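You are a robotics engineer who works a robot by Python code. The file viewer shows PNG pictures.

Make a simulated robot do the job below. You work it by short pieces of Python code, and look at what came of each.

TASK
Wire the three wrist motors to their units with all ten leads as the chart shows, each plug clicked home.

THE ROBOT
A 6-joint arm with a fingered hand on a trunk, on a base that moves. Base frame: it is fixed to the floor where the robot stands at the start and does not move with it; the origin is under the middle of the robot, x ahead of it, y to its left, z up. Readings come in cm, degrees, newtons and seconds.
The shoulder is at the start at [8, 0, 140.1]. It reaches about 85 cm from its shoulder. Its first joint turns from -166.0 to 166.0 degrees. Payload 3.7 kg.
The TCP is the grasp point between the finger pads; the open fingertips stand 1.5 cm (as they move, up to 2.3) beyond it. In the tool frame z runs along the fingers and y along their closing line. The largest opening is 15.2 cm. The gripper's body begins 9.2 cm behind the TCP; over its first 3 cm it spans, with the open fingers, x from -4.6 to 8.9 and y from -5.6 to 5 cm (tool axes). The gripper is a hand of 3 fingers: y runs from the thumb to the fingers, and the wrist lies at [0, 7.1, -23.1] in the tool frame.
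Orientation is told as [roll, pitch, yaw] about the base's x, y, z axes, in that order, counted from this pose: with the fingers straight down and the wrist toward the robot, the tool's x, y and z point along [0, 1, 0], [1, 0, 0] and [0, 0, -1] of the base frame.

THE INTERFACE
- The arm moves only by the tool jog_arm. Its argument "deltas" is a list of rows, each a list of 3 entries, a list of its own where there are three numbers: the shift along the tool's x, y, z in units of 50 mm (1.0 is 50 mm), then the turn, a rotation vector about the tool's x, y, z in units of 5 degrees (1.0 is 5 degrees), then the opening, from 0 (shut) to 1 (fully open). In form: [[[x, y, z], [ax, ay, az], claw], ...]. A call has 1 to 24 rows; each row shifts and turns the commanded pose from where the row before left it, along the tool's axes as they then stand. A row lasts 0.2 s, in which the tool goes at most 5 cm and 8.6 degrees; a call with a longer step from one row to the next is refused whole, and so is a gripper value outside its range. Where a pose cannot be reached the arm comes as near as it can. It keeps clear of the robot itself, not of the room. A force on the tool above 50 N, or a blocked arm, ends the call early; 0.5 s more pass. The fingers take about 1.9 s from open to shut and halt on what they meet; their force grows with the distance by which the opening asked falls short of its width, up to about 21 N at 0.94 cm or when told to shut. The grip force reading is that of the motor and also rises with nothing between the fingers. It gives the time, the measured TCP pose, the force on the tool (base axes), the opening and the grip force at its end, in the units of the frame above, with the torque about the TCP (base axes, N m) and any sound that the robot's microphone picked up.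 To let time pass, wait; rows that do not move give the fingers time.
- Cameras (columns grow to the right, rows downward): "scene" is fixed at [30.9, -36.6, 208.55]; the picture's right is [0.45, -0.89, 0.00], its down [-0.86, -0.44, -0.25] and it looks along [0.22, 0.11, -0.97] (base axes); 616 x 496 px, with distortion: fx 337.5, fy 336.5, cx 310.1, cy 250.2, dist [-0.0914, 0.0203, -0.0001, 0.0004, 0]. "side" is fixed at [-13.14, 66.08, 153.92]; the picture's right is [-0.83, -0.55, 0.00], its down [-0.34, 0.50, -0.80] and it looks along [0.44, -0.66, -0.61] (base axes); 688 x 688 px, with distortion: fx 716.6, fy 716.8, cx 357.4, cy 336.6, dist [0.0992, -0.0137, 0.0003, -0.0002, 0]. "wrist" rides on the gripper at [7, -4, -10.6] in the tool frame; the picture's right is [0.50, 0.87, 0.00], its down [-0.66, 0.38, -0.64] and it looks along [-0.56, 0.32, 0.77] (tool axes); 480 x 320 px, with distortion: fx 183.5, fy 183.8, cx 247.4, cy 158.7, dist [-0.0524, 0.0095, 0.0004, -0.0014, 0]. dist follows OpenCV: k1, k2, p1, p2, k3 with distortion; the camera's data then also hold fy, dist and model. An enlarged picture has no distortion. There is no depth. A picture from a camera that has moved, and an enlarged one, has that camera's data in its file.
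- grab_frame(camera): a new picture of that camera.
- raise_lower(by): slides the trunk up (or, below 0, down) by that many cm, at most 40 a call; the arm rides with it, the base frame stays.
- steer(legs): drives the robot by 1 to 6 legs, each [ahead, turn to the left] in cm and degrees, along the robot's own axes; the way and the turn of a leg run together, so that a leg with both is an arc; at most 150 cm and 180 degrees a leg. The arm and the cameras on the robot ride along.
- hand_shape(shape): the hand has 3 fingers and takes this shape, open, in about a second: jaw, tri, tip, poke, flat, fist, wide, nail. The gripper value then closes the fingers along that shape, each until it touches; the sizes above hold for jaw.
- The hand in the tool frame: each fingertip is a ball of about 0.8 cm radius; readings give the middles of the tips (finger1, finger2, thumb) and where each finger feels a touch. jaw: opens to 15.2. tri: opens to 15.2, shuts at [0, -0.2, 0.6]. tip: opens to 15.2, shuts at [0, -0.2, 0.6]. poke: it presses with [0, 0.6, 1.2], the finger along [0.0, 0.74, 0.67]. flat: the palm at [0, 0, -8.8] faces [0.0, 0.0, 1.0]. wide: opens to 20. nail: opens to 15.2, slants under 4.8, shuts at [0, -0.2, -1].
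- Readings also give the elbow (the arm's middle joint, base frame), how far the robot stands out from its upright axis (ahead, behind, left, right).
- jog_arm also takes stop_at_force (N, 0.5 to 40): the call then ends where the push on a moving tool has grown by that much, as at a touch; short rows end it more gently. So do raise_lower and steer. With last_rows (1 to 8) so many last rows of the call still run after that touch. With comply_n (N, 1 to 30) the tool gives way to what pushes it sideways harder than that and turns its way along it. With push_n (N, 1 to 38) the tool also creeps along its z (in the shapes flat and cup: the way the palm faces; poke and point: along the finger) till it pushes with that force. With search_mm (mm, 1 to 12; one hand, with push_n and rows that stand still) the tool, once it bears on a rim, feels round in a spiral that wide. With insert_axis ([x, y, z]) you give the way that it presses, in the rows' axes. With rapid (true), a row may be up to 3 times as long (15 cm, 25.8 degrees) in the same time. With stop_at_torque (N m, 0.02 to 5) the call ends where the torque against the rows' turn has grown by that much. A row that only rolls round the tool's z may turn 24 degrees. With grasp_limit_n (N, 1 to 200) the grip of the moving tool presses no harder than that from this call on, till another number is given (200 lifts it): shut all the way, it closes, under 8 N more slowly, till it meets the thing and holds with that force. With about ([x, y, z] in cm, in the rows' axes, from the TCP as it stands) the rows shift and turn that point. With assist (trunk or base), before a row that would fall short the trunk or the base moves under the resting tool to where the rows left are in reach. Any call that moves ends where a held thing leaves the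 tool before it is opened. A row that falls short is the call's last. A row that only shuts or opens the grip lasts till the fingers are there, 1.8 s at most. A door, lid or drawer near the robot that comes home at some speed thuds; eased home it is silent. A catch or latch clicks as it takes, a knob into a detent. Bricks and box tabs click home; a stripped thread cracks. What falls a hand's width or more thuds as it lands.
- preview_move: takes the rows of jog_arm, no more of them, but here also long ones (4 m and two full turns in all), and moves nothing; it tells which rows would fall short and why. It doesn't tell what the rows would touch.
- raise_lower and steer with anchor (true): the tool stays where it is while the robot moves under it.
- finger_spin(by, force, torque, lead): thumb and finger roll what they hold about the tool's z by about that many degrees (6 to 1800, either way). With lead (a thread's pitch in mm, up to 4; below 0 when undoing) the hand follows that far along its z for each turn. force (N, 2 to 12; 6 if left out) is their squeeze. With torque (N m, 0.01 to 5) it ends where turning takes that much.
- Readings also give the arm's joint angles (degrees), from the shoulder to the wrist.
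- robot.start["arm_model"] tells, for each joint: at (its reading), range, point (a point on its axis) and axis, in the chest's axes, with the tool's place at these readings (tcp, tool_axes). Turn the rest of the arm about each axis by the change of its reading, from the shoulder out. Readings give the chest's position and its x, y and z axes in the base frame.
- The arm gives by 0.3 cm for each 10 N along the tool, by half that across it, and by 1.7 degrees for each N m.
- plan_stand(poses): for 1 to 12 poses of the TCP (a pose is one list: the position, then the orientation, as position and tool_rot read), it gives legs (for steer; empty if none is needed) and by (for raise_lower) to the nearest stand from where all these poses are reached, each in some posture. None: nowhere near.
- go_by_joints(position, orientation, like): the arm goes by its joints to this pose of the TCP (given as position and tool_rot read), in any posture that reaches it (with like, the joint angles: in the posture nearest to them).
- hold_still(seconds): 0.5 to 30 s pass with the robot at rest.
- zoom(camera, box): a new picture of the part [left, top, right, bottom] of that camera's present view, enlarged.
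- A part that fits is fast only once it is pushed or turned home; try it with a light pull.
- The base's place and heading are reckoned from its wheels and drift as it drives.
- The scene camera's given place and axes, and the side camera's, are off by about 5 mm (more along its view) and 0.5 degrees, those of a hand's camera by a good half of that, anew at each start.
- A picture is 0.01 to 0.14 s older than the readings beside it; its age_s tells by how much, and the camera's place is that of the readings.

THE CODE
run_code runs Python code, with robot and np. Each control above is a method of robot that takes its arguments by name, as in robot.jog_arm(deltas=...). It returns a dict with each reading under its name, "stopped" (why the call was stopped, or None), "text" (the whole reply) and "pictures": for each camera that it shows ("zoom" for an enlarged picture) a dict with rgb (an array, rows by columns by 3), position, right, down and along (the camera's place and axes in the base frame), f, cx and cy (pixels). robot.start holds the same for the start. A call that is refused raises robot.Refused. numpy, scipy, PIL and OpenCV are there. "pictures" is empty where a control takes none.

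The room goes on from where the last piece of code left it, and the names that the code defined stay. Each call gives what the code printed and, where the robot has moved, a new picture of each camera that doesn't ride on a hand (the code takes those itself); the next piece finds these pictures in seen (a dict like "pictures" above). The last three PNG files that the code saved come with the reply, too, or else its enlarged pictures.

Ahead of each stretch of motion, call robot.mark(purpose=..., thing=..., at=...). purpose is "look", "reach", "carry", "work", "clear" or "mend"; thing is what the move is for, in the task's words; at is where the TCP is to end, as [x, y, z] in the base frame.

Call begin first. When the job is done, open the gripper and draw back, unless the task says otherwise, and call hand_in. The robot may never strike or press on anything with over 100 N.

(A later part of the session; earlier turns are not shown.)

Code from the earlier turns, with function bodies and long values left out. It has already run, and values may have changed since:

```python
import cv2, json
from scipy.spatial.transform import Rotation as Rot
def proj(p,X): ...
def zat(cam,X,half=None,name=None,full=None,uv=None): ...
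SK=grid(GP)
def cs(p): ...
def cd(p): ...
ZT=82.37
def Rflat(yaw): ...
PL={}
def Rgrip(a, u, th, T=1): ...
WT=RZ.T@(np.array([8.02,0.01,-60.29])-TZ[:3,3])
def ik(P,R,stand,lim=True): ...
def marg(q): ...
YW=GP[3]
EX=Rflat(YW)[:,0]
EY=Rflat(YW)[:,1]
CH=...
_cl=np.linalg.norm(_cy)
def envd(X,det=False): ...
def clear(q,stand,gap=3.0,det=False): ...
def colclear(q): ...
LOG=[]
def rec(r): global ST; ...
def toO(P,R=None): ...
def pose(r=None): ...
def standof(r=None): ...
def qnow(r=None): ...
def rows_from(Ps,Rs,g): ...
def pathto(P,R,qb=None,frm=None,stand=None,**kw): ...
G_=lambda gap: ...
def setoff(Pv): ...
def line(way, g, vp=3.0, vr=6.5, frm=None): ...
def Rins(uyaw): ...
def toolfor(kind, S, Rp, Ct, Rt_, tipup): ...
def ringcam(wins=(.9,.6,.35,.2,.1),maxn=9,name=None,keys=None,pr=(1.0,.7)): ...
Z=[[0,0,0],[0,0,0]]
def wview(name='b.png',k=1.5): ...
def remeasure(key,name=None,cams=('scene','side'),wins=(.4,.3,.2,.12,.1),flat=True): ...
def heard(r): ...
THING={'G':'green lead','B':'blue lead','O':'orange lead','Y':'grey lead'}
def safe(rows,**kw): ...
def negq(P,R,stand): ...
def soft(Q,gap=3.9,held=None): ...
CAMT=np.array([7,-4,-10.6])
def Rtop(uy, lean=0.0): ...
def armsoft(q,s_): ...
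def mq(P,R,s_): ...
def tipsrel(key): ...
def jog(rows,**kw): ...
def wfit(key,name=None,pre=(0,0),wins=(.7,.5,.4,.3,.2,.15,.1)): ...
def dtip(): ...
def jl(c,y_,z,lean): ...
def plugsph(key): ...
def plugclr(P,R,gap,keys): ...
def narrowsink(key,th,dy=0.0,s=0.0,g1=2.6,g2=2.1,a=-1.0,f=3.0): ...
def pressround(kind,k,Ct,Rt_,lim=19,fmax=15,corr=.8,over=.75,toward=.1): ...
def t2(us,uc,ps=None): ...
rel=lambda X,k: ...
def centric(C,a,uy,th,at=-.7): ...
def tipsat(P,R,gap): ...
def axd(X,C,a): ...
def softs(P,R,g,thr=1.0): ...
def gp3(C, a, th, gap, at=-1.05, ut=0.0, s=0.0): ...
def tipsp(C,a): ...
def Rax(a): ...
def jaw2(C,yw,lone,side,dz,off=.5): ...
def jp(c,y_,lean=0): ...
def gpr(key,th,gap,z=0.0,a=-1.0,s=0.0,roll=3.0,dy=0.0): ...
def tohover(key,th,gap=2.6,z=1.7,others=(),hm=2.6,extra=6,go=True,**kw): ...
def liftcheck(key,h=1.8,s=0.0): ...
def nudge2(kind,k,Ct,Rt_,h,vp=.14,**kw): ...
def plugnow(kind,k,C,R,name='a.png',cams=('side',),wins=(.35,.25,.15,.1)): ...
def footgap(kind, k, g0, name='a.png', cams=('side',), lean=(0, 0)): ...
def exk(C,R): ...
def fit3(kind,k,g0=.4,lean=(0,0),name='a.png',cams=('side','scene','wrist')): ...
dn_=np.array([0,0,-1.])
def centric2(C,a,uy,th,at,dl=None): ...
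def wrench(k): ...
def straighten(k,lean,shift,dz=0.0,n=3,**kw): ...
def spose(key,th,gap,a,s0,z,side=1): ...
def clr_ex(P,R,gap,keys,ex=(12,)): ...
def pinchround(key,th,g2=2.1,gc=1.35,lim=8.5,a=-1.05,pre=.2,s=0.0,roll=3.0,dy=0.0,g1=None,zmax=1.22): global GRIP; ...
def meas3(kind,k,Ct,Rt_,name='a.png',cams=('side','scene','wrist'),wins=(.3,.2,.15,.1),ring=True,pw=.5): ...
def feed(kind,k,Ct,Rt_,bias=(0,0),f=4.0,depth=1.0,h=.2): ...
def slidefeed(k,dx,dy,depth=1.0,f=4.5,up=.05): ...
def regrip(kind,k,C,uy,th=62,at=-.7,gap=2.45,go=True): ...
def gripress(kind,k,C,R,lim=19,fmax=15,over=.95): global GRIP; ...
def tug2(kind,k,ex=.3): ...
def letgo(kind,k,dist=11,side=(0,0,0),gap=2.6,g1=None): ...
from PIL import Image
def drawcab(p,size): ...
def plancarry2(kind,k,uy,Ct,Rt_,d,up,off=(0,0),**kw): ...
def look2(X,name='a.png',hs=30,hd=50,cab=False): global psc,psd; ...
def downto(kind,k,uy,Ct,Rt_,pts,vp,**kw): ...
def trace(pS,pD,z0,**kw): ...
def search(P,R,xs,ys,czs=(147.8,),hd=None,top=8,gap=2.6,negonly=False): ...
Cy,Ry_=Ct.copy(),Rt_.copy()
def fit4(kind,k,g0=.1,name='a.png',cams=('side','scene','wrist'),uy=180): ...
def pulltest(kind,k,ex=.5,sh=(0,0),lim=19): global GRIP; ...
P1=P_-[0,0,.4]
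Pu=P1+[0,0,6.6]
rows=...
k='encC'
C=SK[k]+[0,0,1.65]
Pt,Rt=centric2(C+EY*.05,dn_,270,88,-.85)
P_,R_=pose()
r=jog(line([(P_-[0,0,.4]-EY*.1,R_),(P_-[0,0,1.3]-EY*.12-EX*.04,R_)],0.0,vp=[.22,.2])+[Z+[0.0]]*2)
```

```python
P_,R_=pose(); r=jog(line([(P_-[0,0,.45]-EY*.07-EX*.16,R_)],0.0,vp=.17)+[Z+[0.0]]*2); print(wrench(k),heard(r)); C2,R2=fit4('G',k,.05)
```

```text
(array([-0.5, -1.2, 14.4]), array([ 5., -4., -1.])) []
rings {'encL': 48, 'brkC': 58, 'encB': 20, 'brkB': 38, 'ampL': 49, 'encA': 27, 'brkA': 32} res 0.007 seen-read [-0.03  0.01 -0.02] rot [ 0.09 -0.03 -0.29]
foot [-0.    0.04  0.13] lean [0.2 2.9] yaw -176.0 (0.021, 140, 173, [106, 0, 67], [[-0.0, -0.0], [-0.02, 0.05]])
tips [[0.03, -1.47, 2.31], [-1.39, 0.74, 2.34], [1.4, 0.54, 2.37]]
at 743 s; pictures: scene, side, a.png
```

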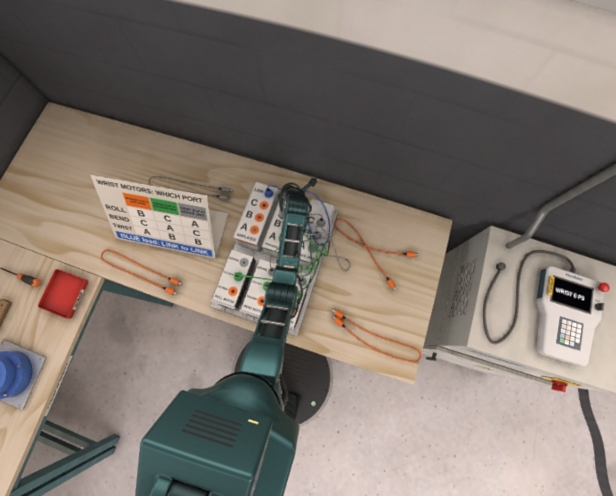

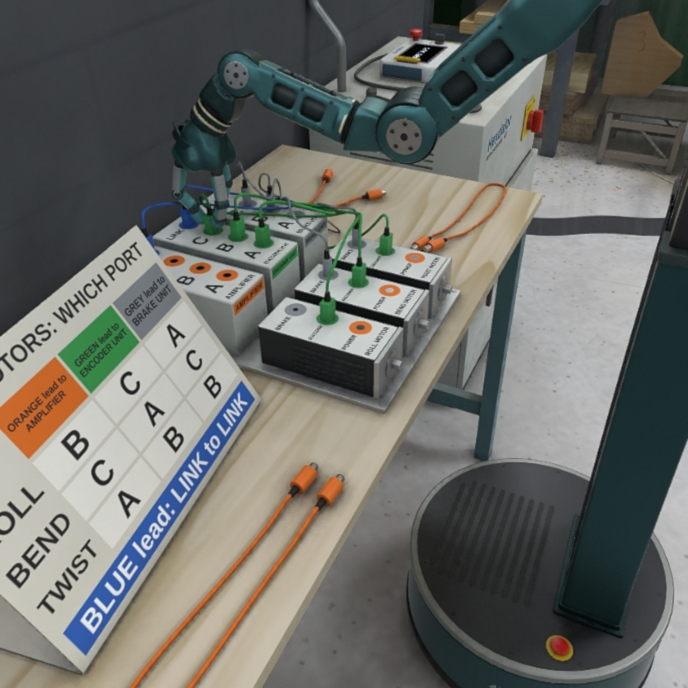

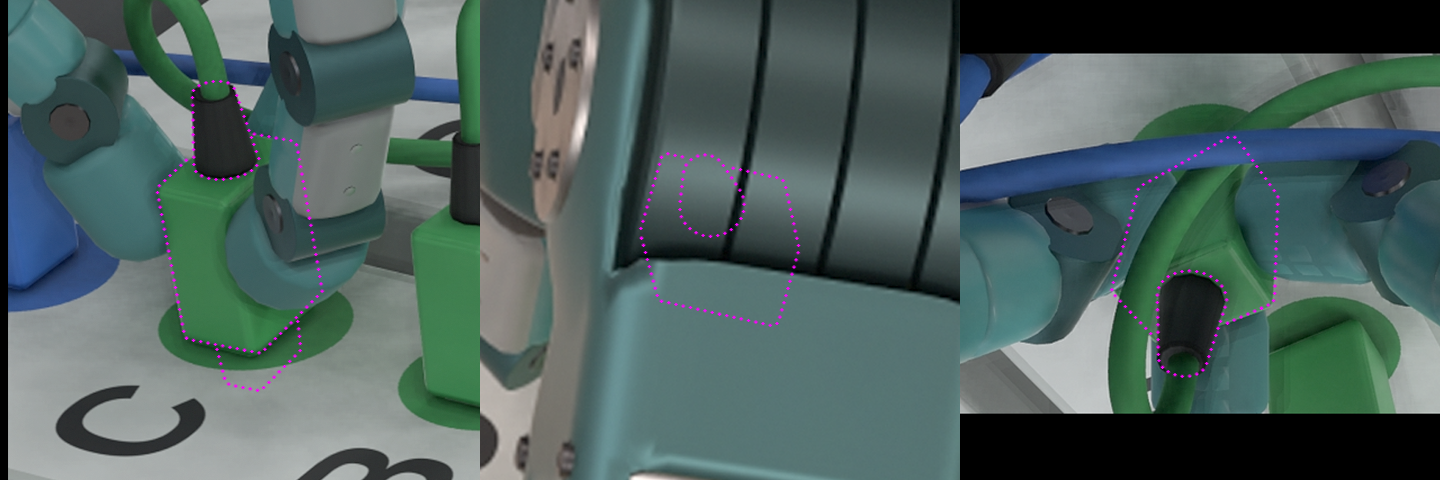

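```python
P_,R_=pose(); P1=P_+[0,0,1.0]; Pu=P1+[0,0,6.4]; robot.mark(purpose='clear',thing=THING['G'],at=toO(Pu).tolist())
rows=line([(P1,R_)],0.0,vp=.5)+[Z+[G_(2.7)]]*2+line([(P1+[0,0,1.0],R_),(P1+[0,0,2.2],R_),(Pu,R_)],[G_(2.7),G_(3.4),G_(3.4)],vp=[.5,.6,1.5],frm=(P1,R_))
r=jog(rows); print(r['force'],heard(r)); C2,R2=fit4('G',k,.1,name=None); C2,R2=fit4('G','encB',.1,name='a.png'); C2,R2=fit4('G','encA',.1,name=None)
for i in list(range(98,103))+list(range(252,263)):
    l=LOG[i]; print(i,round(l['time']),np.round(l['position'],2),l.get('mean force') or l.get('force'),l['moment'],[x for x in l['text'].split('\n') if x.startswith('heard')])
```

```text
[0.2, 0.6, -0.2] []
rings {'encL': 45, 'encC': 30, 'brkC': 58, 'encB': 29, 'brkB': 33, 'ampL': 56, 'encA': 31, 'brkA': 22} res 0.009 seen-read [ 0.01 -0.01  0.02] rot [ 0.02 -0.1  -0.4 ]
foot [-0.01  0.01  0.11] lean [-0.1  2.1] yaw -178.0 (0.016, 218, 248, [140, 0, 108], [[-0.0, 0.0], [0.01, 0.02]])
tips [[-0.02, -2.76, 8.24], [-2.22, 1.13, 8.42], [2.09, 1.09, 8.47]]
rings {'encL': 45, 'encC': 31, 'brkC': 58, 'encB': 29, 'brkB': 35, 'ampL': 56, 'encA': 33, 'brkA': 22} res 0.009 seen-read [-0. -0. -0.] rot [ 0.05 -0.1  -0.39]
foot [-0.   -0.01  0.12] lean [-0.8 -1.3] yaw -178.7 (0.019, 211, 239, [141, 0, 98], [[0.0, -0.0], [0.1, 0.01]])
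tips [[4.98, -2.77, 8.24], [2.78, 1.13, 8.42], [7.09, 1.09, 8.47]]
rings {'encL': 45, 'encC': 30, 'brkC': 58, 'encB': 29, 'brkB': 35, 'ampL': 56, 'encA': 30, 'brkA': 22} res 0.009 seen-read [-0.  0.  0.] rot [ 0.03 -0.12 -0.39]
foot [0.   0.01 0.12] lean [0. 1.] yaw -179.6 (0.016, 245, 265, [139, 9, 117], [[-0.01, -0.0], [0.05, 0.03]])
tips [[9.98, -2.76, 8.24], [7.77, 1.13, 8.42], [12.09, 1.09, 8.47]]
98 318 [ 62.29 -12.71  99.13] [-0.3, 0.0, 0.1] [0.0, 0.0, -0.02] []
99 320 [ 62.03 -12.56  97.93] [0.61, 0.04, 1.75] [-0.02, -0.01, -0.02] []
100 322 [ 62.24 -12.29  97.76] [-0.8, 1.0, 5.5] [-0.02, -0.01, 0.02] []
101 324 [ 62.2  -12.37  97.8 ] [0.21, 0.33, -4.5] [0.04, 0.01, -0.01] []
102 327 [ 61.71 -12.66 105.14] [-0.2, 0.2, 0.2] [-0.02, 0.0, -0.01] []
252 642 [ 45.58 -15.3   92.88] [0.25, -0.26, 6.61] [0.01, 0.02, -0.03] []
253 643 [ 45.67 -15.28  92.52] [-0.27, 0.15, 8.22] [0.03, 0.04, -0.03] []
254 644 [ 45.67 -15.31  92.44] [-1.72, 0.33, 15.59] [-0.09, 0.02, -0.01] []
255 646 [ 45.63 -15.23  92.58] [3.0, 0.9, -0.3] [-0.01, -0.01, 0.0] []
256 647 [ 45.67 -15.2   94.35] [-0.9, -1.3, -0.4] [0.03, -0.01, -0.05] ['heard: pop']
257 652 [ 45.36 -14.86  93.89] [0.3, 0.0, 0.0] [-0.03, 0.01, 0.02] []
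258 653 [ 45.41 -15.01  93.87] [1.0, -0.1, -0.5] [0.02, 0.03, -0.01] []
259 658 [ 45.53 -15.12  93.07] [2.0, 0.1, 4.0] [0.03, -0.01, 0.0] []
260 660 [ 45.61 -15.01  92.62] [-0.09, -1.83, 10.25] [-0.04, 0.01, -0.02] ['heard: snap']
261 661 [ 45.64 -15.05  92.66] [0.21, -0.24, -3.42] [0.0, 0.01, 0.01] []
262 662 [ 45.65 -15.04  92.7 ] [-0.44, -0.8, -7.81] [-0.02, 0.0, 0.02] []
at 747 s; pictures: scene, side, a.png
```

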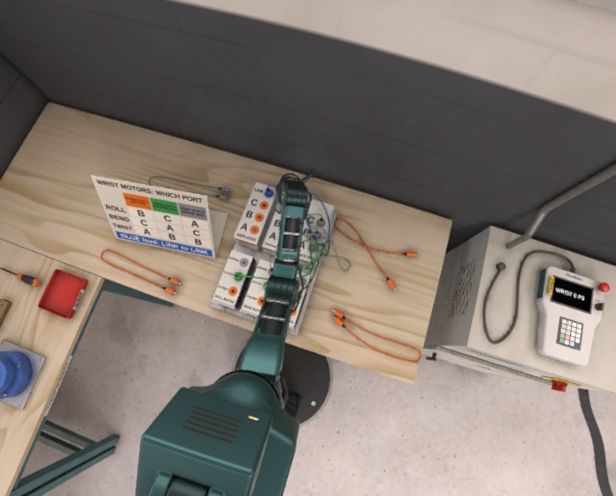

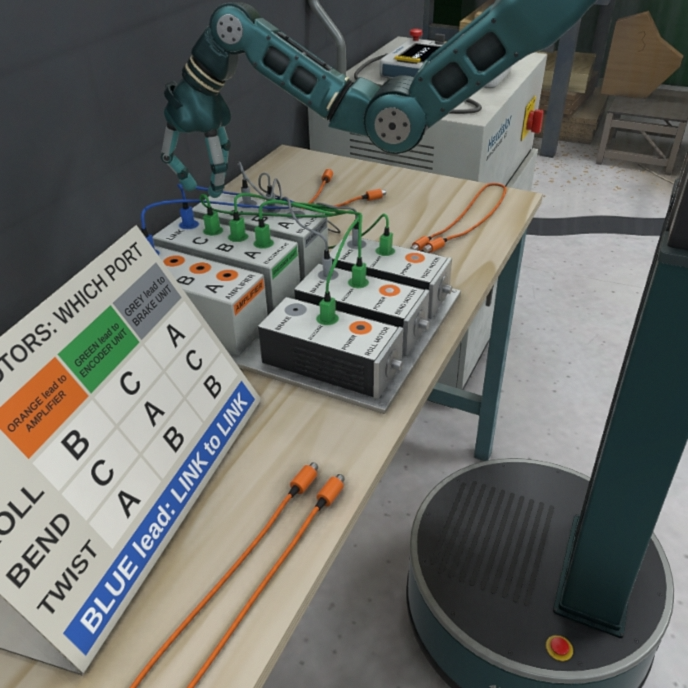

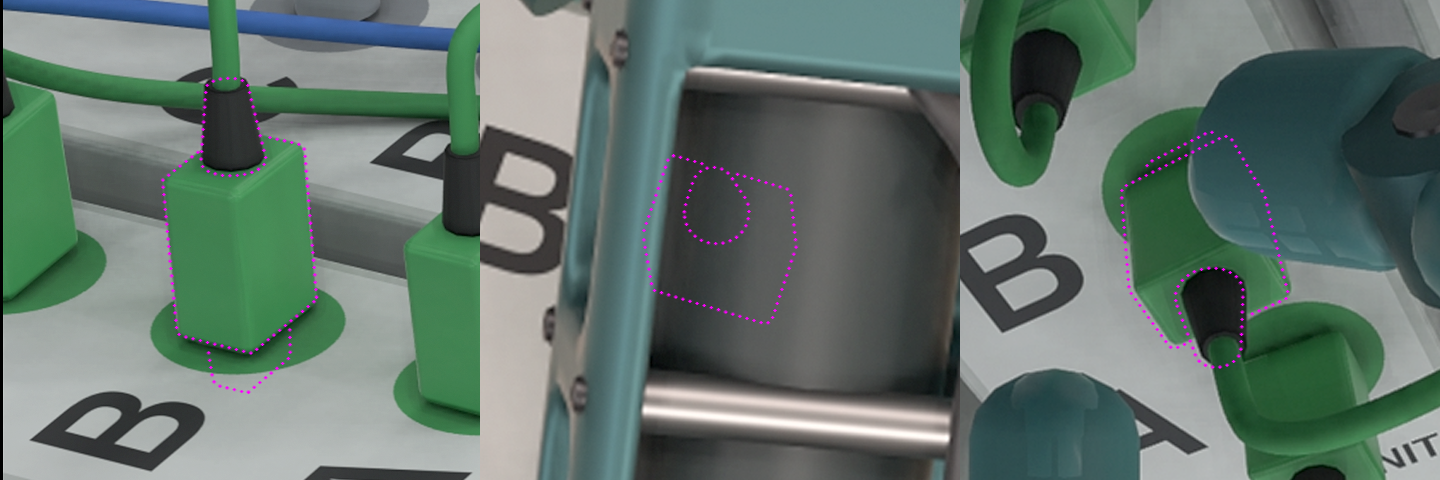

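```python
print(ST['text'][-900:])
p=cd(robot.grab_frame(camera='side')['pictures']['side']); s_=standof()
im=cv2.resize(p['rgb'],(1032,1032)); 
for x in (-6,-20):
    for y in (-6,6,-9,9):
        X=np.array([[*(np.array(s_[:2])+Rflat(s_[2])[:2,:2]@[x,y]),z] for z in np.arange(20,130,3)])
        for u in proj(p,X): cv2.circle(im,tuple((u*1.5).astype(int)),2,(255,0,255) if abs(y)==6 else (255,255,0),-1)
Image.fromarray(im[300:,600:]).save('a.png')
```

```text
time: 746.8
position: [67.12, -11.74, 102.09]
tool_rot: [-1.6, 1.0, -141.8]
force: [0.2, 0.6, -0.2]
moment: [-0.03, 0.01, -0.01]
finger_gap: 3.37
finger_force: 0.1
shape: jaw
fingertips: [[2.26, 1.28, 0.69], [-2.22, 1.25, 0.63], [-0.04, -2.47, 0.59]]
joint angles: [-7.6, 40.5, 0.0, 79.4, 14.3, -81.3, 163.2]
elbow: [38.62, -24.41, 115.31]
joints allow a turn about the tool's z of: [10.0, -90.0]
trunk travel left (down, up): [-74.7, 9.3]
robot x, y, heading: [7.04, -33.25, 10.6]
stands out: [72.6, 26.8, 30.4, 30.4]
chest position: [6.94, -33.64, 138.7]
chest axes: [[0.9831, 0.1828, 0.0], [-0.1828, 0.9831, 0.0], [0.0, 0.0001, 1.0]]
at 747 s; pictures: a.png
```

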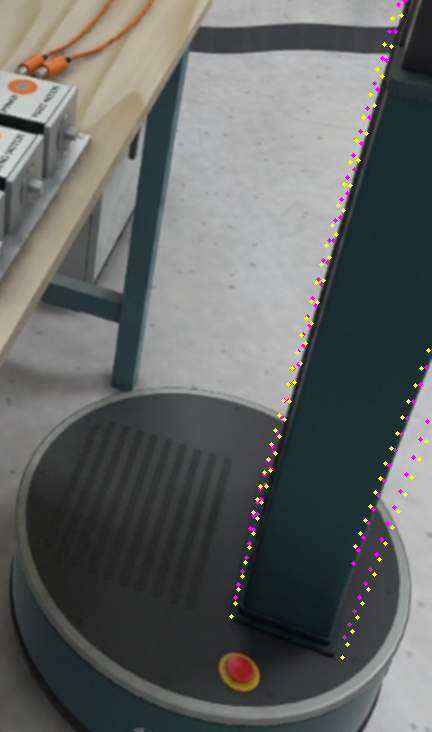

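```python
def coltab(s_):
    X=np.array([[*(np.array(s_[:2])+Rflat(s_[2])[:2,:2]@[x,y]),81] for x,y in ((-6,9),(-6,-9),(-19,9),(-19,-9))]); return envd(X,True)['table'].min()
def score(P,R,s_,gap=3.0):
    q=negq(P,R,s_)
    if q is None: return -99
    return min(marg(q),6*colclear(q),4*clear(q,s_,gap)[0],4*armsoft(q,s_)+8)
def bestz(P,R,xyh,czs=(147.8,143,138,133,128),gap=3.0):
    return max((score(P,R,(*xyh,cz),gap),cz) for cz in czs)
PL['L']=('Y',np.array([28,7,ZT+.775]),172)
items={'Y3a':jaw2(PL['Y3a'][1],PL['Y3a'][2],1,1,.3),'Y3b':jaw2(PL['Y3b'][1],PL['Y3b'][2],1,1,.3),'lay':jaw2(PL['L'][1],PL['L'][2],1,1,.3),'pin':gpr('L',48,2.1,0),
 'rb135':toolfor('Y',SK['roll_brake'],Rins(YW+135),Cy,Ry_,0),'rb215':toolfor('Y',SK['roll_brake'],Rins(YW+215),Cy,Ry_,0),
 'renc':centric2(SK['roll_enc']+[0,0,1.65],dn_,270,88,-.8),'renc30':centric2(SK['roll_enc']+[0,0,1.65],dn_,30,88,-.8),'renc90':centric2(SK['roll_enc']+[0,0,1.65],dn_,90,88,-.8),'renc150':centric2(SK['roll_enc']+[0,0,1.65],dn_,150,88,-.8),
 'O3b':gpr('O3b',48,3.3,0),'O3a':gpr('O3a',48,3.3,0),'rpow':toolfor('Y',SK['roll_pow'],Rins(YW+180),Cy,Ry_,0),'ampB':toolfor('Y',SK['ampB'],Rins(YW+190),Cy,Ry_,0),'brkA':toolfor('Y',SK['brkA'],Rins(YW+255),Cy,Ry_,0)}
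s0=standof(); print(' '*22,' '.join('%8s'%n for n in items))
for h in (45,60,75):
    for d in (-10,0,8,16,22,28,36):
        xyh=(s0[0]+d*np.cos(np.radians(h)),s0[1]+d*np.sin(np.radians(h)),h); ct=coltab(xyh)
        if ct<1: continue
        print(h,'%3d'%d,'(%3.0f,%3.0f) col%3.0f'%(xyh[0],xyh[1],ct),' '.join(('%4.0f/%3.0f'%b if b[0]>-99 else '    --  ') for b in [bestz(P,R,xyh) for P,R in items.values()]))
```

```text
Y3a      Y3b      lay      pin    rb135    rb215     renc   renc30   renc90  renc150      O3b      O3a     rpow     ampB     brkA
45 -10 (  1,-41) col 27     --       --     45/143     --       --     47/143     --      8/148     --      5/148     --       --     11/148   34/138   33/148
45   0 (  8,-34) col 19     --       --     52/148     --       --     21/138     --       --       --       --       --       --      0/148   37/148   33/148
45   8 ( 13,-28) col 13     --       --     46/148    1/143     --    -17/133     --       --       --       --       --      2/128     --     35/148   37/148
45  16 ( 19,-22) col  6    9/133     --     25/148    4/148     --    -66/148     --       --       --       --      7/133    5/133     --     29/143   26/148
45  22 ( 23,-18) col  2    8/133    9/133   24/148     --       --      4/138  -74/143     --       --       --      8/138    8/138     --      4/138   18/148
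60 -10 (  3,-42) col 23     --       --     44/143     --       --     47/143     --      8/148     --      4/148     --       --     10/148   34/138   32/148
60   0 (  8,-34) col 16     --       --     52/148     --       --     22/138     --       --       --       --       --       --      4/148   38/148   35/148
60   8 ( 12,-27) col 11     --       --     37/148    2/143     --    -10/133    2/148     --       --       --      9/128    6/128     --     35/148   39/148
60  16 ( 16,-20) col  7    4/128     --      5/128    4/148     --    -35/138    1/138     --       --       --     14/138   11/138     --     35/148   24/148
60  22 ( 19,-14) col  3    6/138    1/128  -22/148    0/148     --     26/148   12/148     --       --     -7/148   15/143   13/143     --     19/143   12/138
75 -10 (  5,-43) col 18     --       --     44/138     --       --     47/143     --      8/148     --      4/148     --       --      9/148   34/138   31/148
75   0 (  8,-34) col 14     --       --     52/148     --       --     25/143     --       --       --       --       --       --      8/148   38/148   38/148
75   8 ( 10,-26) col 11     --       --     35/148    5/143     --      7/138   10/148     --       --       --     17/133   16/133  -14/148   36/148   24/138
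75  16 ( 12,-18) col  8     --       --      4/128    5/148     --     16/143   28/148     --       --      2/148   21/143   23/143  -58/148   36/148   16/133
75  22 ( 13,-12) col  5     --       --    -38/148    5/148     --     15/148   27/148     --       --     10/148   26/148   26/148  -86/148   37/148   15/133
75  28 ( 15, -6) col  3   -6/133     --    -37/133    5/148    9/148  -12/133   19/148     --       --     19/148   24/148   19/148  -72/138   38/148   21/138
at 747 s; pictures: none, as the robot has not moved
```

```python
def leanP(P,R,pv,az,deg):
    Rr=Rot.from_rotvec(np.cross([0,0,1.],Rflat(az)[:,0])*np.radians(deg)).as_matrix(); return pv+Rr@(P-pv),Rr@R
print(CH,_cl)
cands={}
for key in ('Y3a','Y3b'):
    kd,C,yw=PL[key]
    for lone,side in ((1,1),(2,-1)):
        for ln in (0,6):
            cands['%s l%d ln%d'%(key,lone,ln)]=leanP(*jaw2(C,yw,lone,side,.3),C,yw,ln)
    a=-Rflat(yw)[:,0]; R=Rgrip(a,[0,0,1.],15,0); e=R@np.array([0,-1.,0]); cands[key+' rev']=(C+a*1.0+[0,0,.15]+e*.925-R[:,2]*.6,R)
for n,(P,R) in cands.items():
    o=[]
    for h in (35,40,45,50,55,60):
        for d in range(10,26,2):
            xyh=(s0[0]+d*np.cos(np.radians(h)),s0[1]+d*np.sin(np.radians(h)),h); ct=coltab(xyh)
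            if ct<2.5: continue
            for cz in (147.8,144,140,137,134,131,128):
                s_=(*xyh,cz); q=negq(P,R,s_)
                if q is None: continue
                o.append((round(float(min(marg(q)/4,clear(q,s_,3.8)[0],armsoft(q,s_)+1)),1),h,d,cz,round(float(ct)),round(float(clear(q,s_,3.8)[0]),1),round(float(armsoft(q,s_)),1),q.round().astype(int).tolist()))
    o.sort(reverse=True); print(n,'wrist',(P+R@WT).round(1),'cam',(P+R@CAMT).round(1),softs(P,R,3.8)[1]); [print('   ',l) for l in o[:2]]
```

```text
[array([ 56.16,  12.79, 108.73]), array([41.87,  9.06, 82.6 ]), array([30.3, 49.2, 83.1])] 30.019429285633155
Y3a l1 ln0 wrist [ 69.9  14.  107.1] cam [66.8 26.8 94.6] {'table': (0.1, 0)}
    (3.3, 35, 20, 140, 3, 3.3, 6.2, [-4, 44, 0, 30, 40, -82, 74])
    (3.0, 35, 18, 128, 5, 3.0, 3.5, [-4, 43, 0, 58, 41, -103, 91])
Y3a l1 ln6 wrist [ 70.6  11.7 106.3] cam [67.1 25.6 95.3] {'table': (-0.2, 6)}
    (4.4, 35, 20, 140, 3, 4.7, 4.0, [-1, 41, 0, 34, 45, -84, 70])
    (4.4, 35, 20, 137, 3, 4.5, 3.4, [-1, 38, 0, 47, 45, -91, 77])
Y3a l2 ln0 wrist [ 64.   12.4 107.1] cam [73.5 21.4 94.6] {'table': (0.1, 0)}
    (0.9, 35, 20, 147.8, 3, 0.9, 7.4, [-7, 38, 0, 23, 42, -33, 116])
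    (0.8, 35, 18, 134, 5, 0.8, -0.2, [-6, 31, 0, 69, 23, -66, 142])
Y3a l2 ln6 wrist [ 64.7  10.  106.3] cam [73.8 20.3 94.6] {'table': (-0.2, 0)}
    (2.8, 35, 18, 137, 5, 2.8, 1.8, [-4, 29, 0, 64, 32, -59, 135])
    (2.8, 35, 14, 134, 9, 2.8, 1.9, [-3, 37, 0, 55, 33, -59, 135])
Y3a rev wrist [ 68.3   8.5 104.6] cam [71.2 23.8 95.4] {'table': (-0.2, 0)}
    (2.6, 60, 22, 140, 3, 3.3, 1.6, [41, 40, 0, 32, 57, -77, 77])
    (2.6, 60, 22, 137, 3, 3.4, 1.6, [41, 36, 0, 47, 55, -83, 86])
Y3b l1 ln0 wrist [ 73.1  14.9 107.1] cam [70.  27.7 94.6] {'table': (0.1, 0)}
    (4.0, 35, 20, 134, 3, 4.0, 5.4, [-2, 49, 0, 33, 39, -89, 78])
    (3.6, 35, 20, 131, 3, 3.6, 4.9, [-2, 47, 0, 45, 40, -96, 84])
Y3b l1 ln6 wrist [ 73.8  12.5 106.3] cam [70.4 26.5 95.3] {'table': (-0.2, 6)}
    (4.3, 40, 20, 134, 3, 4.8, 3.3, [8, 47, 0, 36, 44, -92, 73])
    (4.0, 45, 20, 131, 3, 4.0, 3.2, [15, 46, 0, 43, 44, -99, 76])
Y3b l2 ln0 wrist [ 67.3  13.3 107.1] cam [76.8 22.3 94.6] {'table': (0.1, 0)}
    (2.3, 40, 20, 144, 3, 2.3, 7.0, [3, 41, 0, 26, 38, -40, 117])
    (2.3, 35, 20, 144, 3, 2.7, 7.0, [-5, 41, 0, 25, 37, -39, 120])
Y3b l2 ln6 wrist [ 68.   10.9 106.3] cam [77.1 21.1 94.6] {'table': (-0.2, 0)}
    (4.0, 35, 20, 137, 3, 4.0, 4.1, [-2, 31, 0, 59, 34, -58, 133])
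    (3.9, 35, 20, 140, 3, 3.9, 4.4, [-2, 33, 0, 50, 37, -52, 127])
Y3b rev wrist [ 71.6   9.3 104.6] cam [74.5 24.6 95.4] {'table': (-0.2, 0)}
    (3.1, 60, 22, 134, 3, 3.5, 2.1, [41, 44, 0, 37, 56, -82, 84])
    (3.1, 60, 22, 131, 3, 3.5, 2.1, [41, 42, 0, 48, 55, -87, 92])
at 747 s; pictures: none, as the robot has not moved
```

```python
remeasure('Y3a',None,cams=('scene',)); remeasure('Y3b','b.png',cams=('scene',))
ims=[]
for cam,h in (('scene',60),('side',130)):
    p=zat(cam,np.array([55,14,96.]),half=h); p=cs(p) if cam=='scene' else cd(p); im=cv2.resize(p['rgb'],(700,int(700*p['rgb'].shape[0]/p['rgb'].shape[1]))); kk=700/p['rgb'].shape[1]
    for X in list(np.linspace(CH[0],CH[1],12))+list(np.linspace(CH[0],CH[0]+CH[2]-CH[1],12)): cv2.circle(im,tuple(((proj(p,X)+.5)*kk).astype(int)),3,(255,0,255),-1)
    ims.append(np.pad(im,((0,700-im.shape[0]),(0,0),(0,0))))
Image.fromarray(np.hstack(ims)).save('a.png')
for key in ('Y3a','Y3b'):
    kd,C,yw=PL[key]
    for g,off in ((3.8,.5),(3.4,.5)):
        P,R=jaw2(C,yw,1,1,.3,off); print(key,g,plugclr(P,R,g,['Y3a','Y3b']))
```

```text
Y3a moved [-0.02  0.04  0.  ] yaw -73.9 -> -74.7 (0.015, 142, 156, [156], [])
Y3b moved [-0.04  0.03  0.  ] yaw -74.1 -> -75.0 (0.01, 144, 155, [155], [])
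Y3a 3.8 ({'Y3a': (np.float64(0.58), 12), 'Y3b': (np.float64(-0.89), 0)}, array([0.13, 1.93, 3.73, 0.13, 1.93, 3.73]))
Y3a 3.4 ({'Y3a': (np.float64(0.46), 12), 'Y3b': (np.float64(-0.7), 0)}, array([0.13, 1.93, 3.73, 0.13, 1.93, 3.73]))
Y3b 3.8 ({'Y3a': (np.float64(-0.06), 12), 'Y3b': (np.float64(0.58), 12)}, array([0.13, 1.93, 3.73, 0.13, 1.93, 3.73]))
Y3b 3.4 ({'Y3a': (np.float64(0.0), 12), 'Y3b': (np.float64(0.46), 12)}, array([0.13, 1.93, 3.73, 0.13, 1.93, 3.73]))
at 747 s; pictures: b.png, a.png
```

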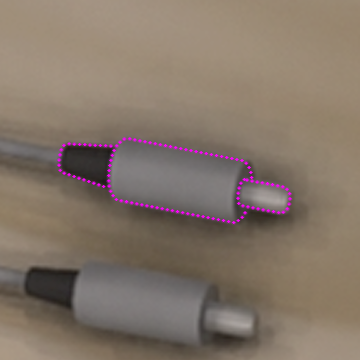

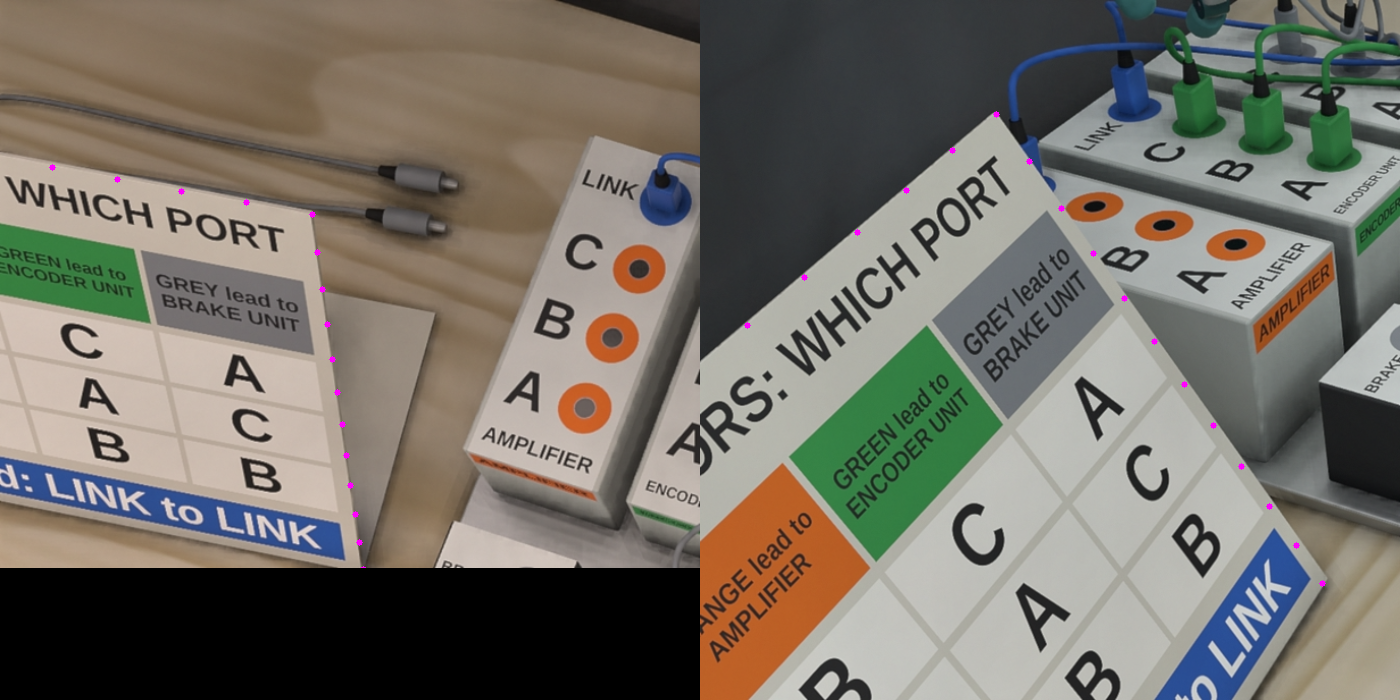

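```python
key='Y3b'; kd,C,yw=PL[key]; Pg,Rg=leanP(*jaw2(C,yw,1,1,.3),C,yw,2)
s0=standof(); H1=36; D1=19.3; S1=(s0[0]+D1*np.cos(np.radians(H1)),s0[1]+D1*np.sin(np.radians(H1)),H1,s0[3]); print(S1,coltab(S1))
def rebase(P,R,sa,sb):
    Rr=Rflat(sb[2]-sa[2]); return np.array([sb[0],sb[1],sb[3]])+Rr@(P-[sa[0],sa[1],sa[3]]),Rr@R
Ph=Pg+[0,0,31]+np.array([0,-3,0]); Pa,Ra=rebase(Ph,Rg,S1,s0); print(Pa)
Ps,Rs,Q=pathto(Pa,Ra,qb=negq(Pa,Ra,s0),gap=3.6,extra=10,hm=3)
print(np.c_[Ps,Ps+Rs@CAMT][::2].round(1), soft(Q,3.6).round(1))
for f in np.linspace(0,1,6): s_=(s0[0],s0[1],s0[2]+f*(H1-s0[2]),s0[3]); print('turn',np.round(clear(Q[-1],s_,3.6),1),end=' ')
for f in np.linspace(0,1,6): s_=(s0[0]+f*(S1[0]-s0[0]),s0[1]+f*(S1[1]-s0[1]),H1,s0[3]); print('go',np.round(clear(Q[-1],s_,3.6),1),end=' ')
print()
for cz in (139,136,134,132):
    print(cz,[mq(Pg+[0,-3*z/31,z],Rg,(*S1[:3],cz)) for z in (25,20,15,10,5,0)])
```

```text
(np.float64(23.29730197591333), np.float64(-22.183897888377803), 36, np.float64(138.9722112419252)) 3.8235173796214745
[ 64.83 -17.51 115.04]
Traceback (most recent call last):
  File "code363", line 7, in <module>
    Ps,Rs,Q=pathto(Pa,Ra,qb=negq(Pa,Ra,s0),gap=3.6,extra=10,hm=3)
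            ~~~~~~^^^^^^^^^^^^^^^^^^^^^^^^^^^^^^^^^^^^^^^^^^^^^^^
  File "code22", line 67, in pathto
    m,qb=bestn(P,R,stand); assert qb is not None,'no ik'
                                  ^^^^^^^^^^^^^^
AssertionError: no ik
at 747 s; pictures: none, as the robot has not moved
```

```python
Ph=Pg+[0,0,30]+np.array([1,-3,0]); Ph_,Rh=leanP(Ph,Rg,Ph,215,18); Pa,Ra=rebase(Ph,Rh,S1,s0); print(Pa,mq(Pa,Ra,s0))
Ps,Rs,Q=pathto(Pa,Ra,qb=negq(Pa,Ra,s0),gap=3.6,extra=10,hm=3)
print(np.c_[Ps,Ps+Rs@CAMT][::2].round(1), soft(Q,3.6).round(1))
for f in np.linspace(0,1,6): s_=(s0[0],s0[1],s0[2]+f*(H1-s0[2]),s0[3]); print('turn',np.round(clear(Q[-1],s_,3.6),1),end=' ')
for f in np.linspace(0,1,6): s_=(s0[0]+f*(S1[0]-s0[0]),s0[1]+f*(S1[1]-s0[1]),H1,s0[3]); print('go',np.round(clear(Q[-1],s_,3.6),1),end=' ')
print()
for cz in (139,136,134,132):
    print(cz,[mq(Pg+[0,-3*z/31,z],Rg,(*S1[:3],cz)) for z in (20,15,10,5,0)])
```

```text
[ 65.73 -17.94 114.04]     --    
Traceback (most recent call last):
  File "code364", line 3, in <module>
    Ps,Rs,Q=pathto(Pa,Ra,qb=negq(Pa,Ra,s0),gap=3.6,extra=10,hm=3)
            ~~~~~~^^^^^^^^^^^^^^^^^^^^^^^^^^^^^^^^^^^^^^^^^^^^^^^
  File "code22", line 67, in pathto
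    m,qb=bestn(P,R,stand); assert qb is not None,'no ik'
                                  ^^^^^^^^^^^^^^
AssertionError: no ik
at 747 s; pictures: none, as the robot has not moved
```

```python
for ln,az in ((0,215),(18,215),(30,215),(25,250)):
    for dz,dx in ((30,0),(30,-6),(20,0)):
        Ph=Pg+[0,0,dz]+np.array([1+dx*.8,-3+dx*.6,0]); Ph_,Rh=leanP(Ph,Rg,Ph,az,ln); Pa,Ra=rebase(Ph,Rh,S1,s0)
        print(ln,az,dz,dx,'d %.1f'%np.linalg.norm(Pa+Ra@WT-np.array([s0[0]+7.9,s0[1]+1.5,s0[3]])),[q.round().tolist() for q in ik(Pa,Ra,s0,False) if q[5]<0 and q[1]+q[3]*.43>0])
```

```text
0 215 30 0 d 52.8 [[3.0, 56.0, 0.0, 73.0, 53.0, -125.0, 111.0]]
0 215 30 -6 d 46.9 [[4.0, 48.0, 0.0, 93.0, 61.0, -132.0, 123.0]]
0 215 20 0 d 54.2 [[3.0, 48.0, 0.0, 68.0, 47.0, -116.0, 99.0]]
18 215 30 0 d 45.8 [[4.0, 46.0, 0.0, 96.0, 51.0, -121.0, 106.0]]
18 215 30 -6 d 39.8 [[4.0, 39.0, 0.0, 113.0, 57.0, -127.0, 115.0]]
18 215 20 0 d 47.5 [[4.0, 35.0, 0.0, 91.0, 45.0, -111.0, 93.0]]
30 215 30 0 d 41.5 [[4.0, 38.0, 0.0, 108.0, 49.0, -116.0, 100.0]]
30 215 30 -6 d 35.6 [[5.0, 32.0, 0.0, 123.0, 53.0, -122.0, 107.0]]
30 215 20 0 d 43.8 [[4.0, 28.0, 0.0, 102.0, 44.0, -105.0, 87.0]]
25 250 30 0 d 46.1 [[10.0, 42.0, 0.0, 95.0, 66.0, -114.0, 104.0]]
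25 250 30 -6 d 40.3 [[12.0, 35.0, 0.0, 111.0, 71.0, -119.0, 113.0]]
25 250 20 0 d 48.4 [[10.0, 33.0, 0.0, 88.0, 61.0, -107.0, 89.0]]
at 747 s; pictures: none, as the robot has not moved
```

```python
for az in (300,325,345,366):
    for Pa in (np.array([69,-4,105.]),np.array([70,2,105.])):
        Ra=Rtop(az-YW,0); print(az,Pa,[mq(Pa,Ra,s_) for s_ in (s0,(s0[0],s0[1],H1,s0[3]),((s0[0]+S1[0])/2,(s0[1]+S1[1])/2,H1,s0[3]),S1)], np.round(negq(Pa,Ra,S1)) if negq(Pa,Ra,S1) is not None else None)
for cz in (139,136,134,132):
    print(cz,[mq(Pg+[0,-3*z/31,z],Rg,(*S1[:3],cz)) for z in (20,15,10,5,0)])
```

```text
300 [ 69.  -4. 105.] [' 25/ 19/13', ' 29/ 19/13', ' 17/ 13/ 5', '  5/  8/ 1'] [  24.   25.    0.  117.   31. -110.  151.]
300 [ 70.   2. 105.] [' 24/ 17/17', ' 26/ 17/17', ' 21/ 14/ 7', ' 10/ 10/ 3'] [  16.   28.    0.  111.   25. -105.  154.]
325 [ 69.  -4. 105.] [' 28/ 16/16', ' 27/ 16/16', '  9/ 14/ 7', '    --    '] None
325 [ 70.   2. 105.] ['    --    ', '    --    ', ' 16/ 14/ 9', '  3/ 10/ 4'] [  19.   31.    0.  104.   40. -112.  136.]
345 [ 69.  -4. 105.] [' 12/ 14/18', '  8/ 14/18', '  0/ 14/ 9', '    --    '] None
345 [ 70.   2. 105.] ['    --    ', '    --    ', '  8/ 12/10', '    --    '] None
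366 [ 69.  -4. 105.] ['    --    ', '    --    ', '    --    ', '    --    '] None
366 [ 70.   2. 105.] ['    --    ', '    --    ', '    --    ', '    --    '] None
139 ['    --    ', '  6/  8/11', ' 14/  8/10', ' 16/  7/ 7', '    --    ']
136 ['    --    ', '  3/  8/ 9', ' 10/  7/ 9', ' 19/  6/ 7', '    --    ']
134 ['    --    ', '  0/  8/ 8', '  7/  6/ 8', ' 15/  5/ 6', ' 13/  4/ 5']
132 ['    --    ', '    --    ', '  5/  6/ 7', ' 12/  5/ 6', ' 22/  4/ 4']
at 747 s; pictures: none, as the robot has not moved
```

```python
up_=147.6-s0[3]; sA=(*s0[:3],147.6); S1=(*S1[:3],147.6); P_,R_=pose()
Pa=np.array([68.5,-5,107.5]); Ra=Rtop(312-YW,0)
print([mq(Pa,Ra,s_) for s_ in (sA,(s0[0],s0[1],H1,147.6),((s0[0]+S1[0])/2,(s0[1]+S1[1])/2,H1,147.6),S1)], negq(Pa,Ra,S1).round())
Ph=Pg+[0,0,16.0]
Ps,Rs,Q=pathto(Ph,Rg,qb=negq(Ph,Rg,S1),frm=(Pa,Ra,negq(Pa,Ra,S1)),stand=S1,gap=3.6,extra=9,hm=4.5)
for q,P,R in zip(Q,Ps,Rs): print(P.round(1),(P+R@CAMT).round(1),q.round(),np.round(clear(q,S1,3.6),1),round(armsoft(q,S1),1))
```

```text
[' 37/ 18/19', ' 35/ 18/20', ' 21/ 18/12', ' 10/ 15/ 8'] [  27.   19.    0.  110.   36. -105.  135.]
rows 11 len 27 arm clr 7.8 hand clr 8.2 margin 7.0 zmax 109 q [  27.   19.    0.  110.   36. -105.  135.] [  0.  48.   0.  40.  41. -94.  81.]
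[ 68.5  -5.  107.5] [ 76.4  -3.4 118.1] [  27.   19.    0.  110.   36. -105.  135.] [15.2  8.2] 8.1
[ 68.5  -3.9 108.2] [ 76.3  -1.8 118.8] [  26.   21.    0.  110.   38. -107.  134.] [15.5  8.7] 8.4
[ 68.8  -1.4 108.9] [ 76.1   1.4 119.7] [  23.   23.    0.  107.   40. -108.  131.] [16.2  9.5] 9.0
[ 69.1   1.3 109. ] [ 76.1   5.  119.7] [  20.   26.    0.  103.   41. -108.  128.] [15.3  9.3] 9.9
[ 69.3   4.1 108.4] [ 75.9   8.5 119.1] [  17.   28.    0.   97.   42. -108.  123.] [13.6  9. ] 10.6
[ 69.4   6.7 107.2] [ 75.6  11.9 117.9] [  14.   31.    0.   90.   43. -107.  118.] [12.   8.9] 11.1
[ 69.4   9.4 105.9] [ 75.   15.3 116.4] [  11.   33.    0.   81.   43. -105.  112.] [10.5  9. ] 11.9
[ 69.3  12.1 104.4] [ 74.3  18.6 114.9] [   8.   36.    0.   72.   43. -103.  105.] [9.3 9.3] 13.1
[ 69.1  14.6 102.9] [ 73.3  21.6 113.5] [   6.   40.    0.   63.   43. -101.   98.] [8.4 9.8] 14.6
[ 68.7  17.  101.6] [ 72.1  24.2 112.3] [  3.  43.   0.  53.  42. -98.  91.] [7.9 9.6] 15.4
[ 68.2  19.1 100.4] [ 70.7  26.5 111.2] [  1.  47.   0.  43.  42. -95.  84.] [7.8 9.3] 15.8
[ 68.   19.9 100. ] [ 70.2  27.3 110.9] [  0.  48.   0.  40.  41. -94.  81.] [7.9 9.1] 16.0
at 747 s; pictures: none, as the robot has not moved
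```

```python
robot.mark(purpose='reach',thing=THING['Y'],at=toO(Pg).tolist())
r=rec(robot.raise_lower(by=8.5)); print(r['stopped'],standof(),pose()[0])
Pa=np.array([68.8,-3.5,109.0]); r=safe(line([(Pa,Ra)],G_(3.6),vp=2.2,vr=6)); print(pose()[0],qnow())
s0=standof(); r=rec(robot.steer(legs=[[0,H1-s0[2]],[D1,0]],anchor=True)); print(r['stopped'],r['force'],standof(),pose()[0],qnow())
Pv,Rv,pc=ringcam(wins=(1.3,.9,.6,.4,.2,.1),name='a.png')
```

```text
None (np.float64(7.733273984476844), np.float64(-33.528153257622535), 10.533419526180182, np.float64(147.4222112419252)) [ 67.82 -11.62 110.71]
[ 68.79  -3.68 109.04] [-12.5  52.5   0.   51.   29.7 -76.7 131. ]
None [0.7, 0.0, -0.6] (np.float64(23.693273984476843), np.float64(-21.738153257622532), 36.0345342517834, np.float64(147.4222112419252)) [ 69.21  -2.98 109.09] [  24.7   21.6    0.   111.1   35.8 -106.7  137.7]
rings {'ampL': 59, 'encL': 60, 'ampC': 72, 'encC': 49, 'ampB': 35, 'ampA': 72, 'encA': 54, 'brkC': 59} res 0.006 seen-read [ 0.11 -0.43  0.04] rot [ 0.25  0.06 -0.7 ]
at 759 s; pictures: scene, side, a.png
```

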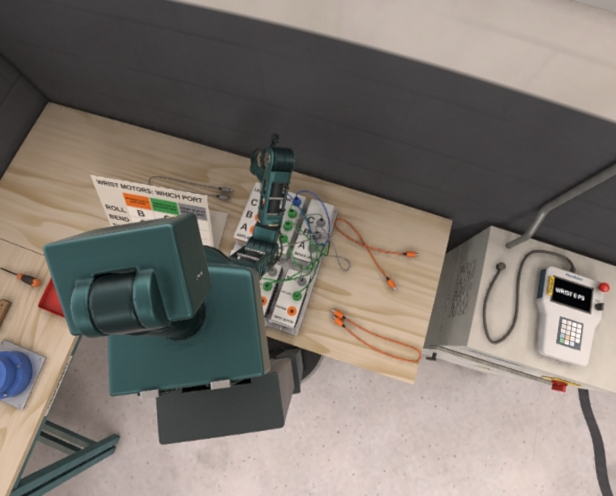

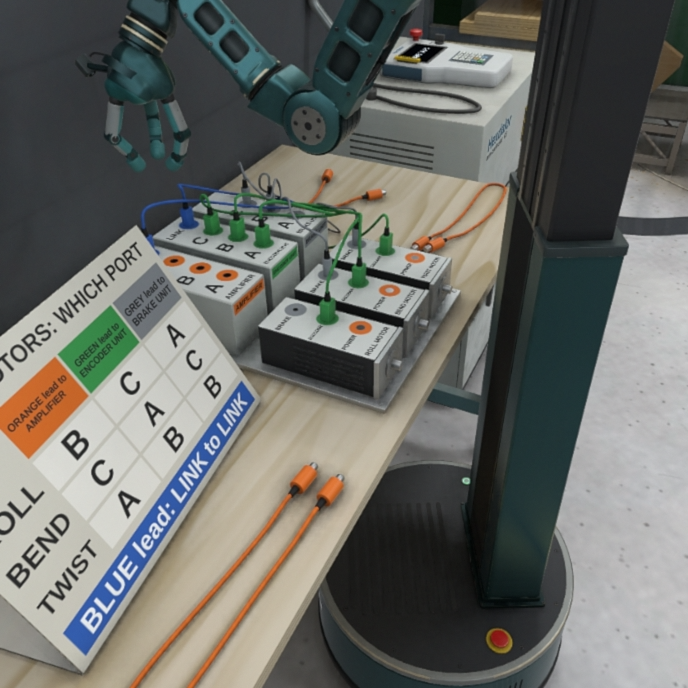

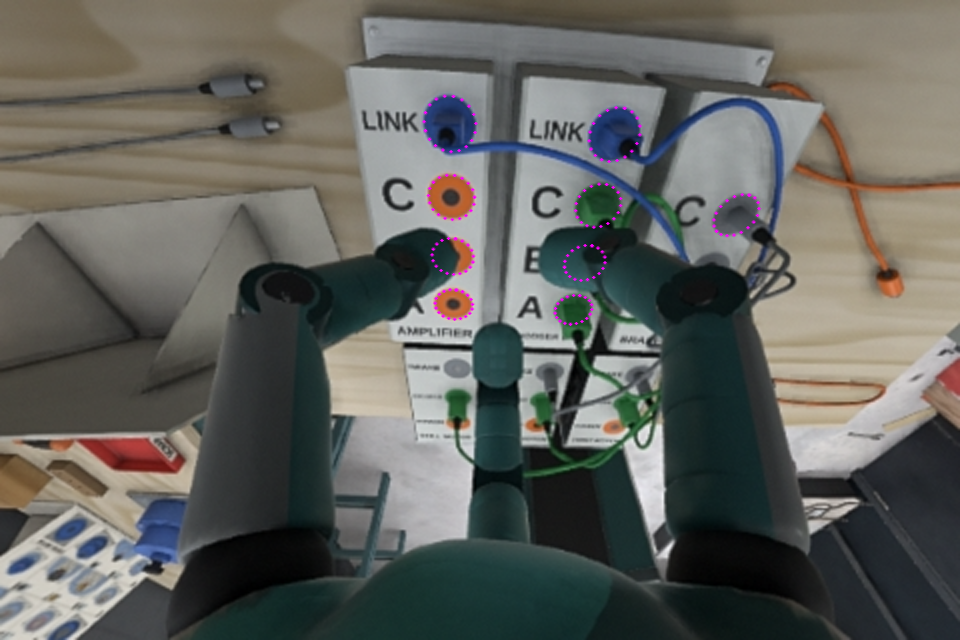

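```python
setoff(Pv); S1=standof(); wfit('Y3a',None,wins=(.6,.4,.3,.2,.15,.1)); wfit('Y3b',None,wins=(.6,.4,.3,.2,.15,.1))
kd,C,yw=PL['Y3b']; Pg,Rg=leanP(*jaw2(C,yw,1,1,.3),C,yw,2); Ph=Pg+[0,0,16.5]
Ps,Rs,Q=pathto(Ph,Rg,qb=negq(Ph,Rg,S1),gap=3.6,extra=9,hm=4.5)
print([mq(Pg+[0,0,z],Rg,(*S1[:3],S1[3]-13.8)) for z in (2.7,1,0,-.3)])
r=safe(rows_from(Ps,Rs,G_(3.5))); print(r['force'])
print([np.round(clear(qnow(),(*S1[:3],standof()[3]-z),3.6),1) for z in (0,7,13.8)])
r=rec(robot.raise_lower(by=-13.8)); print(r['stopped'],r['force'],standof(),pose()[0])
wfit('Y3a',None,wins=(.5,.4,.3,.2,.15,.1)); wfit('Y3b','a.png',wins=(.5,.4,.3,.2,.15,.1)); print(tipsrel('Y3b')); wview('b.png',2)
```

```text
Y3a moved [-0.18 -0.35  0.  ] yaw -74.7 -> -74.0 (0.022, 134, 161, [161], [])
Y3b moved [-0.19 -0.31  0.  ] yaw -75.0 -> -74.2 (0.023, 137, 166, [166], [])
rows 11 len 25 arm clr 8.0 hand clr 7.8 margin 8.1 zmax 109 q [  25.   22.    0.  111.   36. -107.  138.] [ -0.  45.   0.  46.  42. -97.  83.]
[' 18/  5/ 5', ' 21/  4/ 5', ' 21/  4/ 4', ' 20/  4/ 4']
[0.2, 0.4, -0.7]
[array([8.1, 8.9]), array([8. , 8.1]), array([4.7, 2.7])]
None [0.8, 0.5, 0.3] (np.float64(23.933778893608732), np.float64(-22.28611439508146), 36.0379049230177, np.float64(133.98641498325992)) [67.95 19.24 86.86]
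Y3a moved [ 0.06 -0.01  0.  ] yaw -74.0 -> -73.6 (0.023, 69, 76, [76], [])
Y3b moved [0.02 0.05 0.  ] yaw -74.2 -> -74.4 (0.021, 107, 144, [144], [])
[[0.35, 2.12, 3.8], [2.69, -1.83, 3.73], [-1.87, -1.8, 3.98]]
at 764 s; pictures: scene, side, a.png, b.png
```

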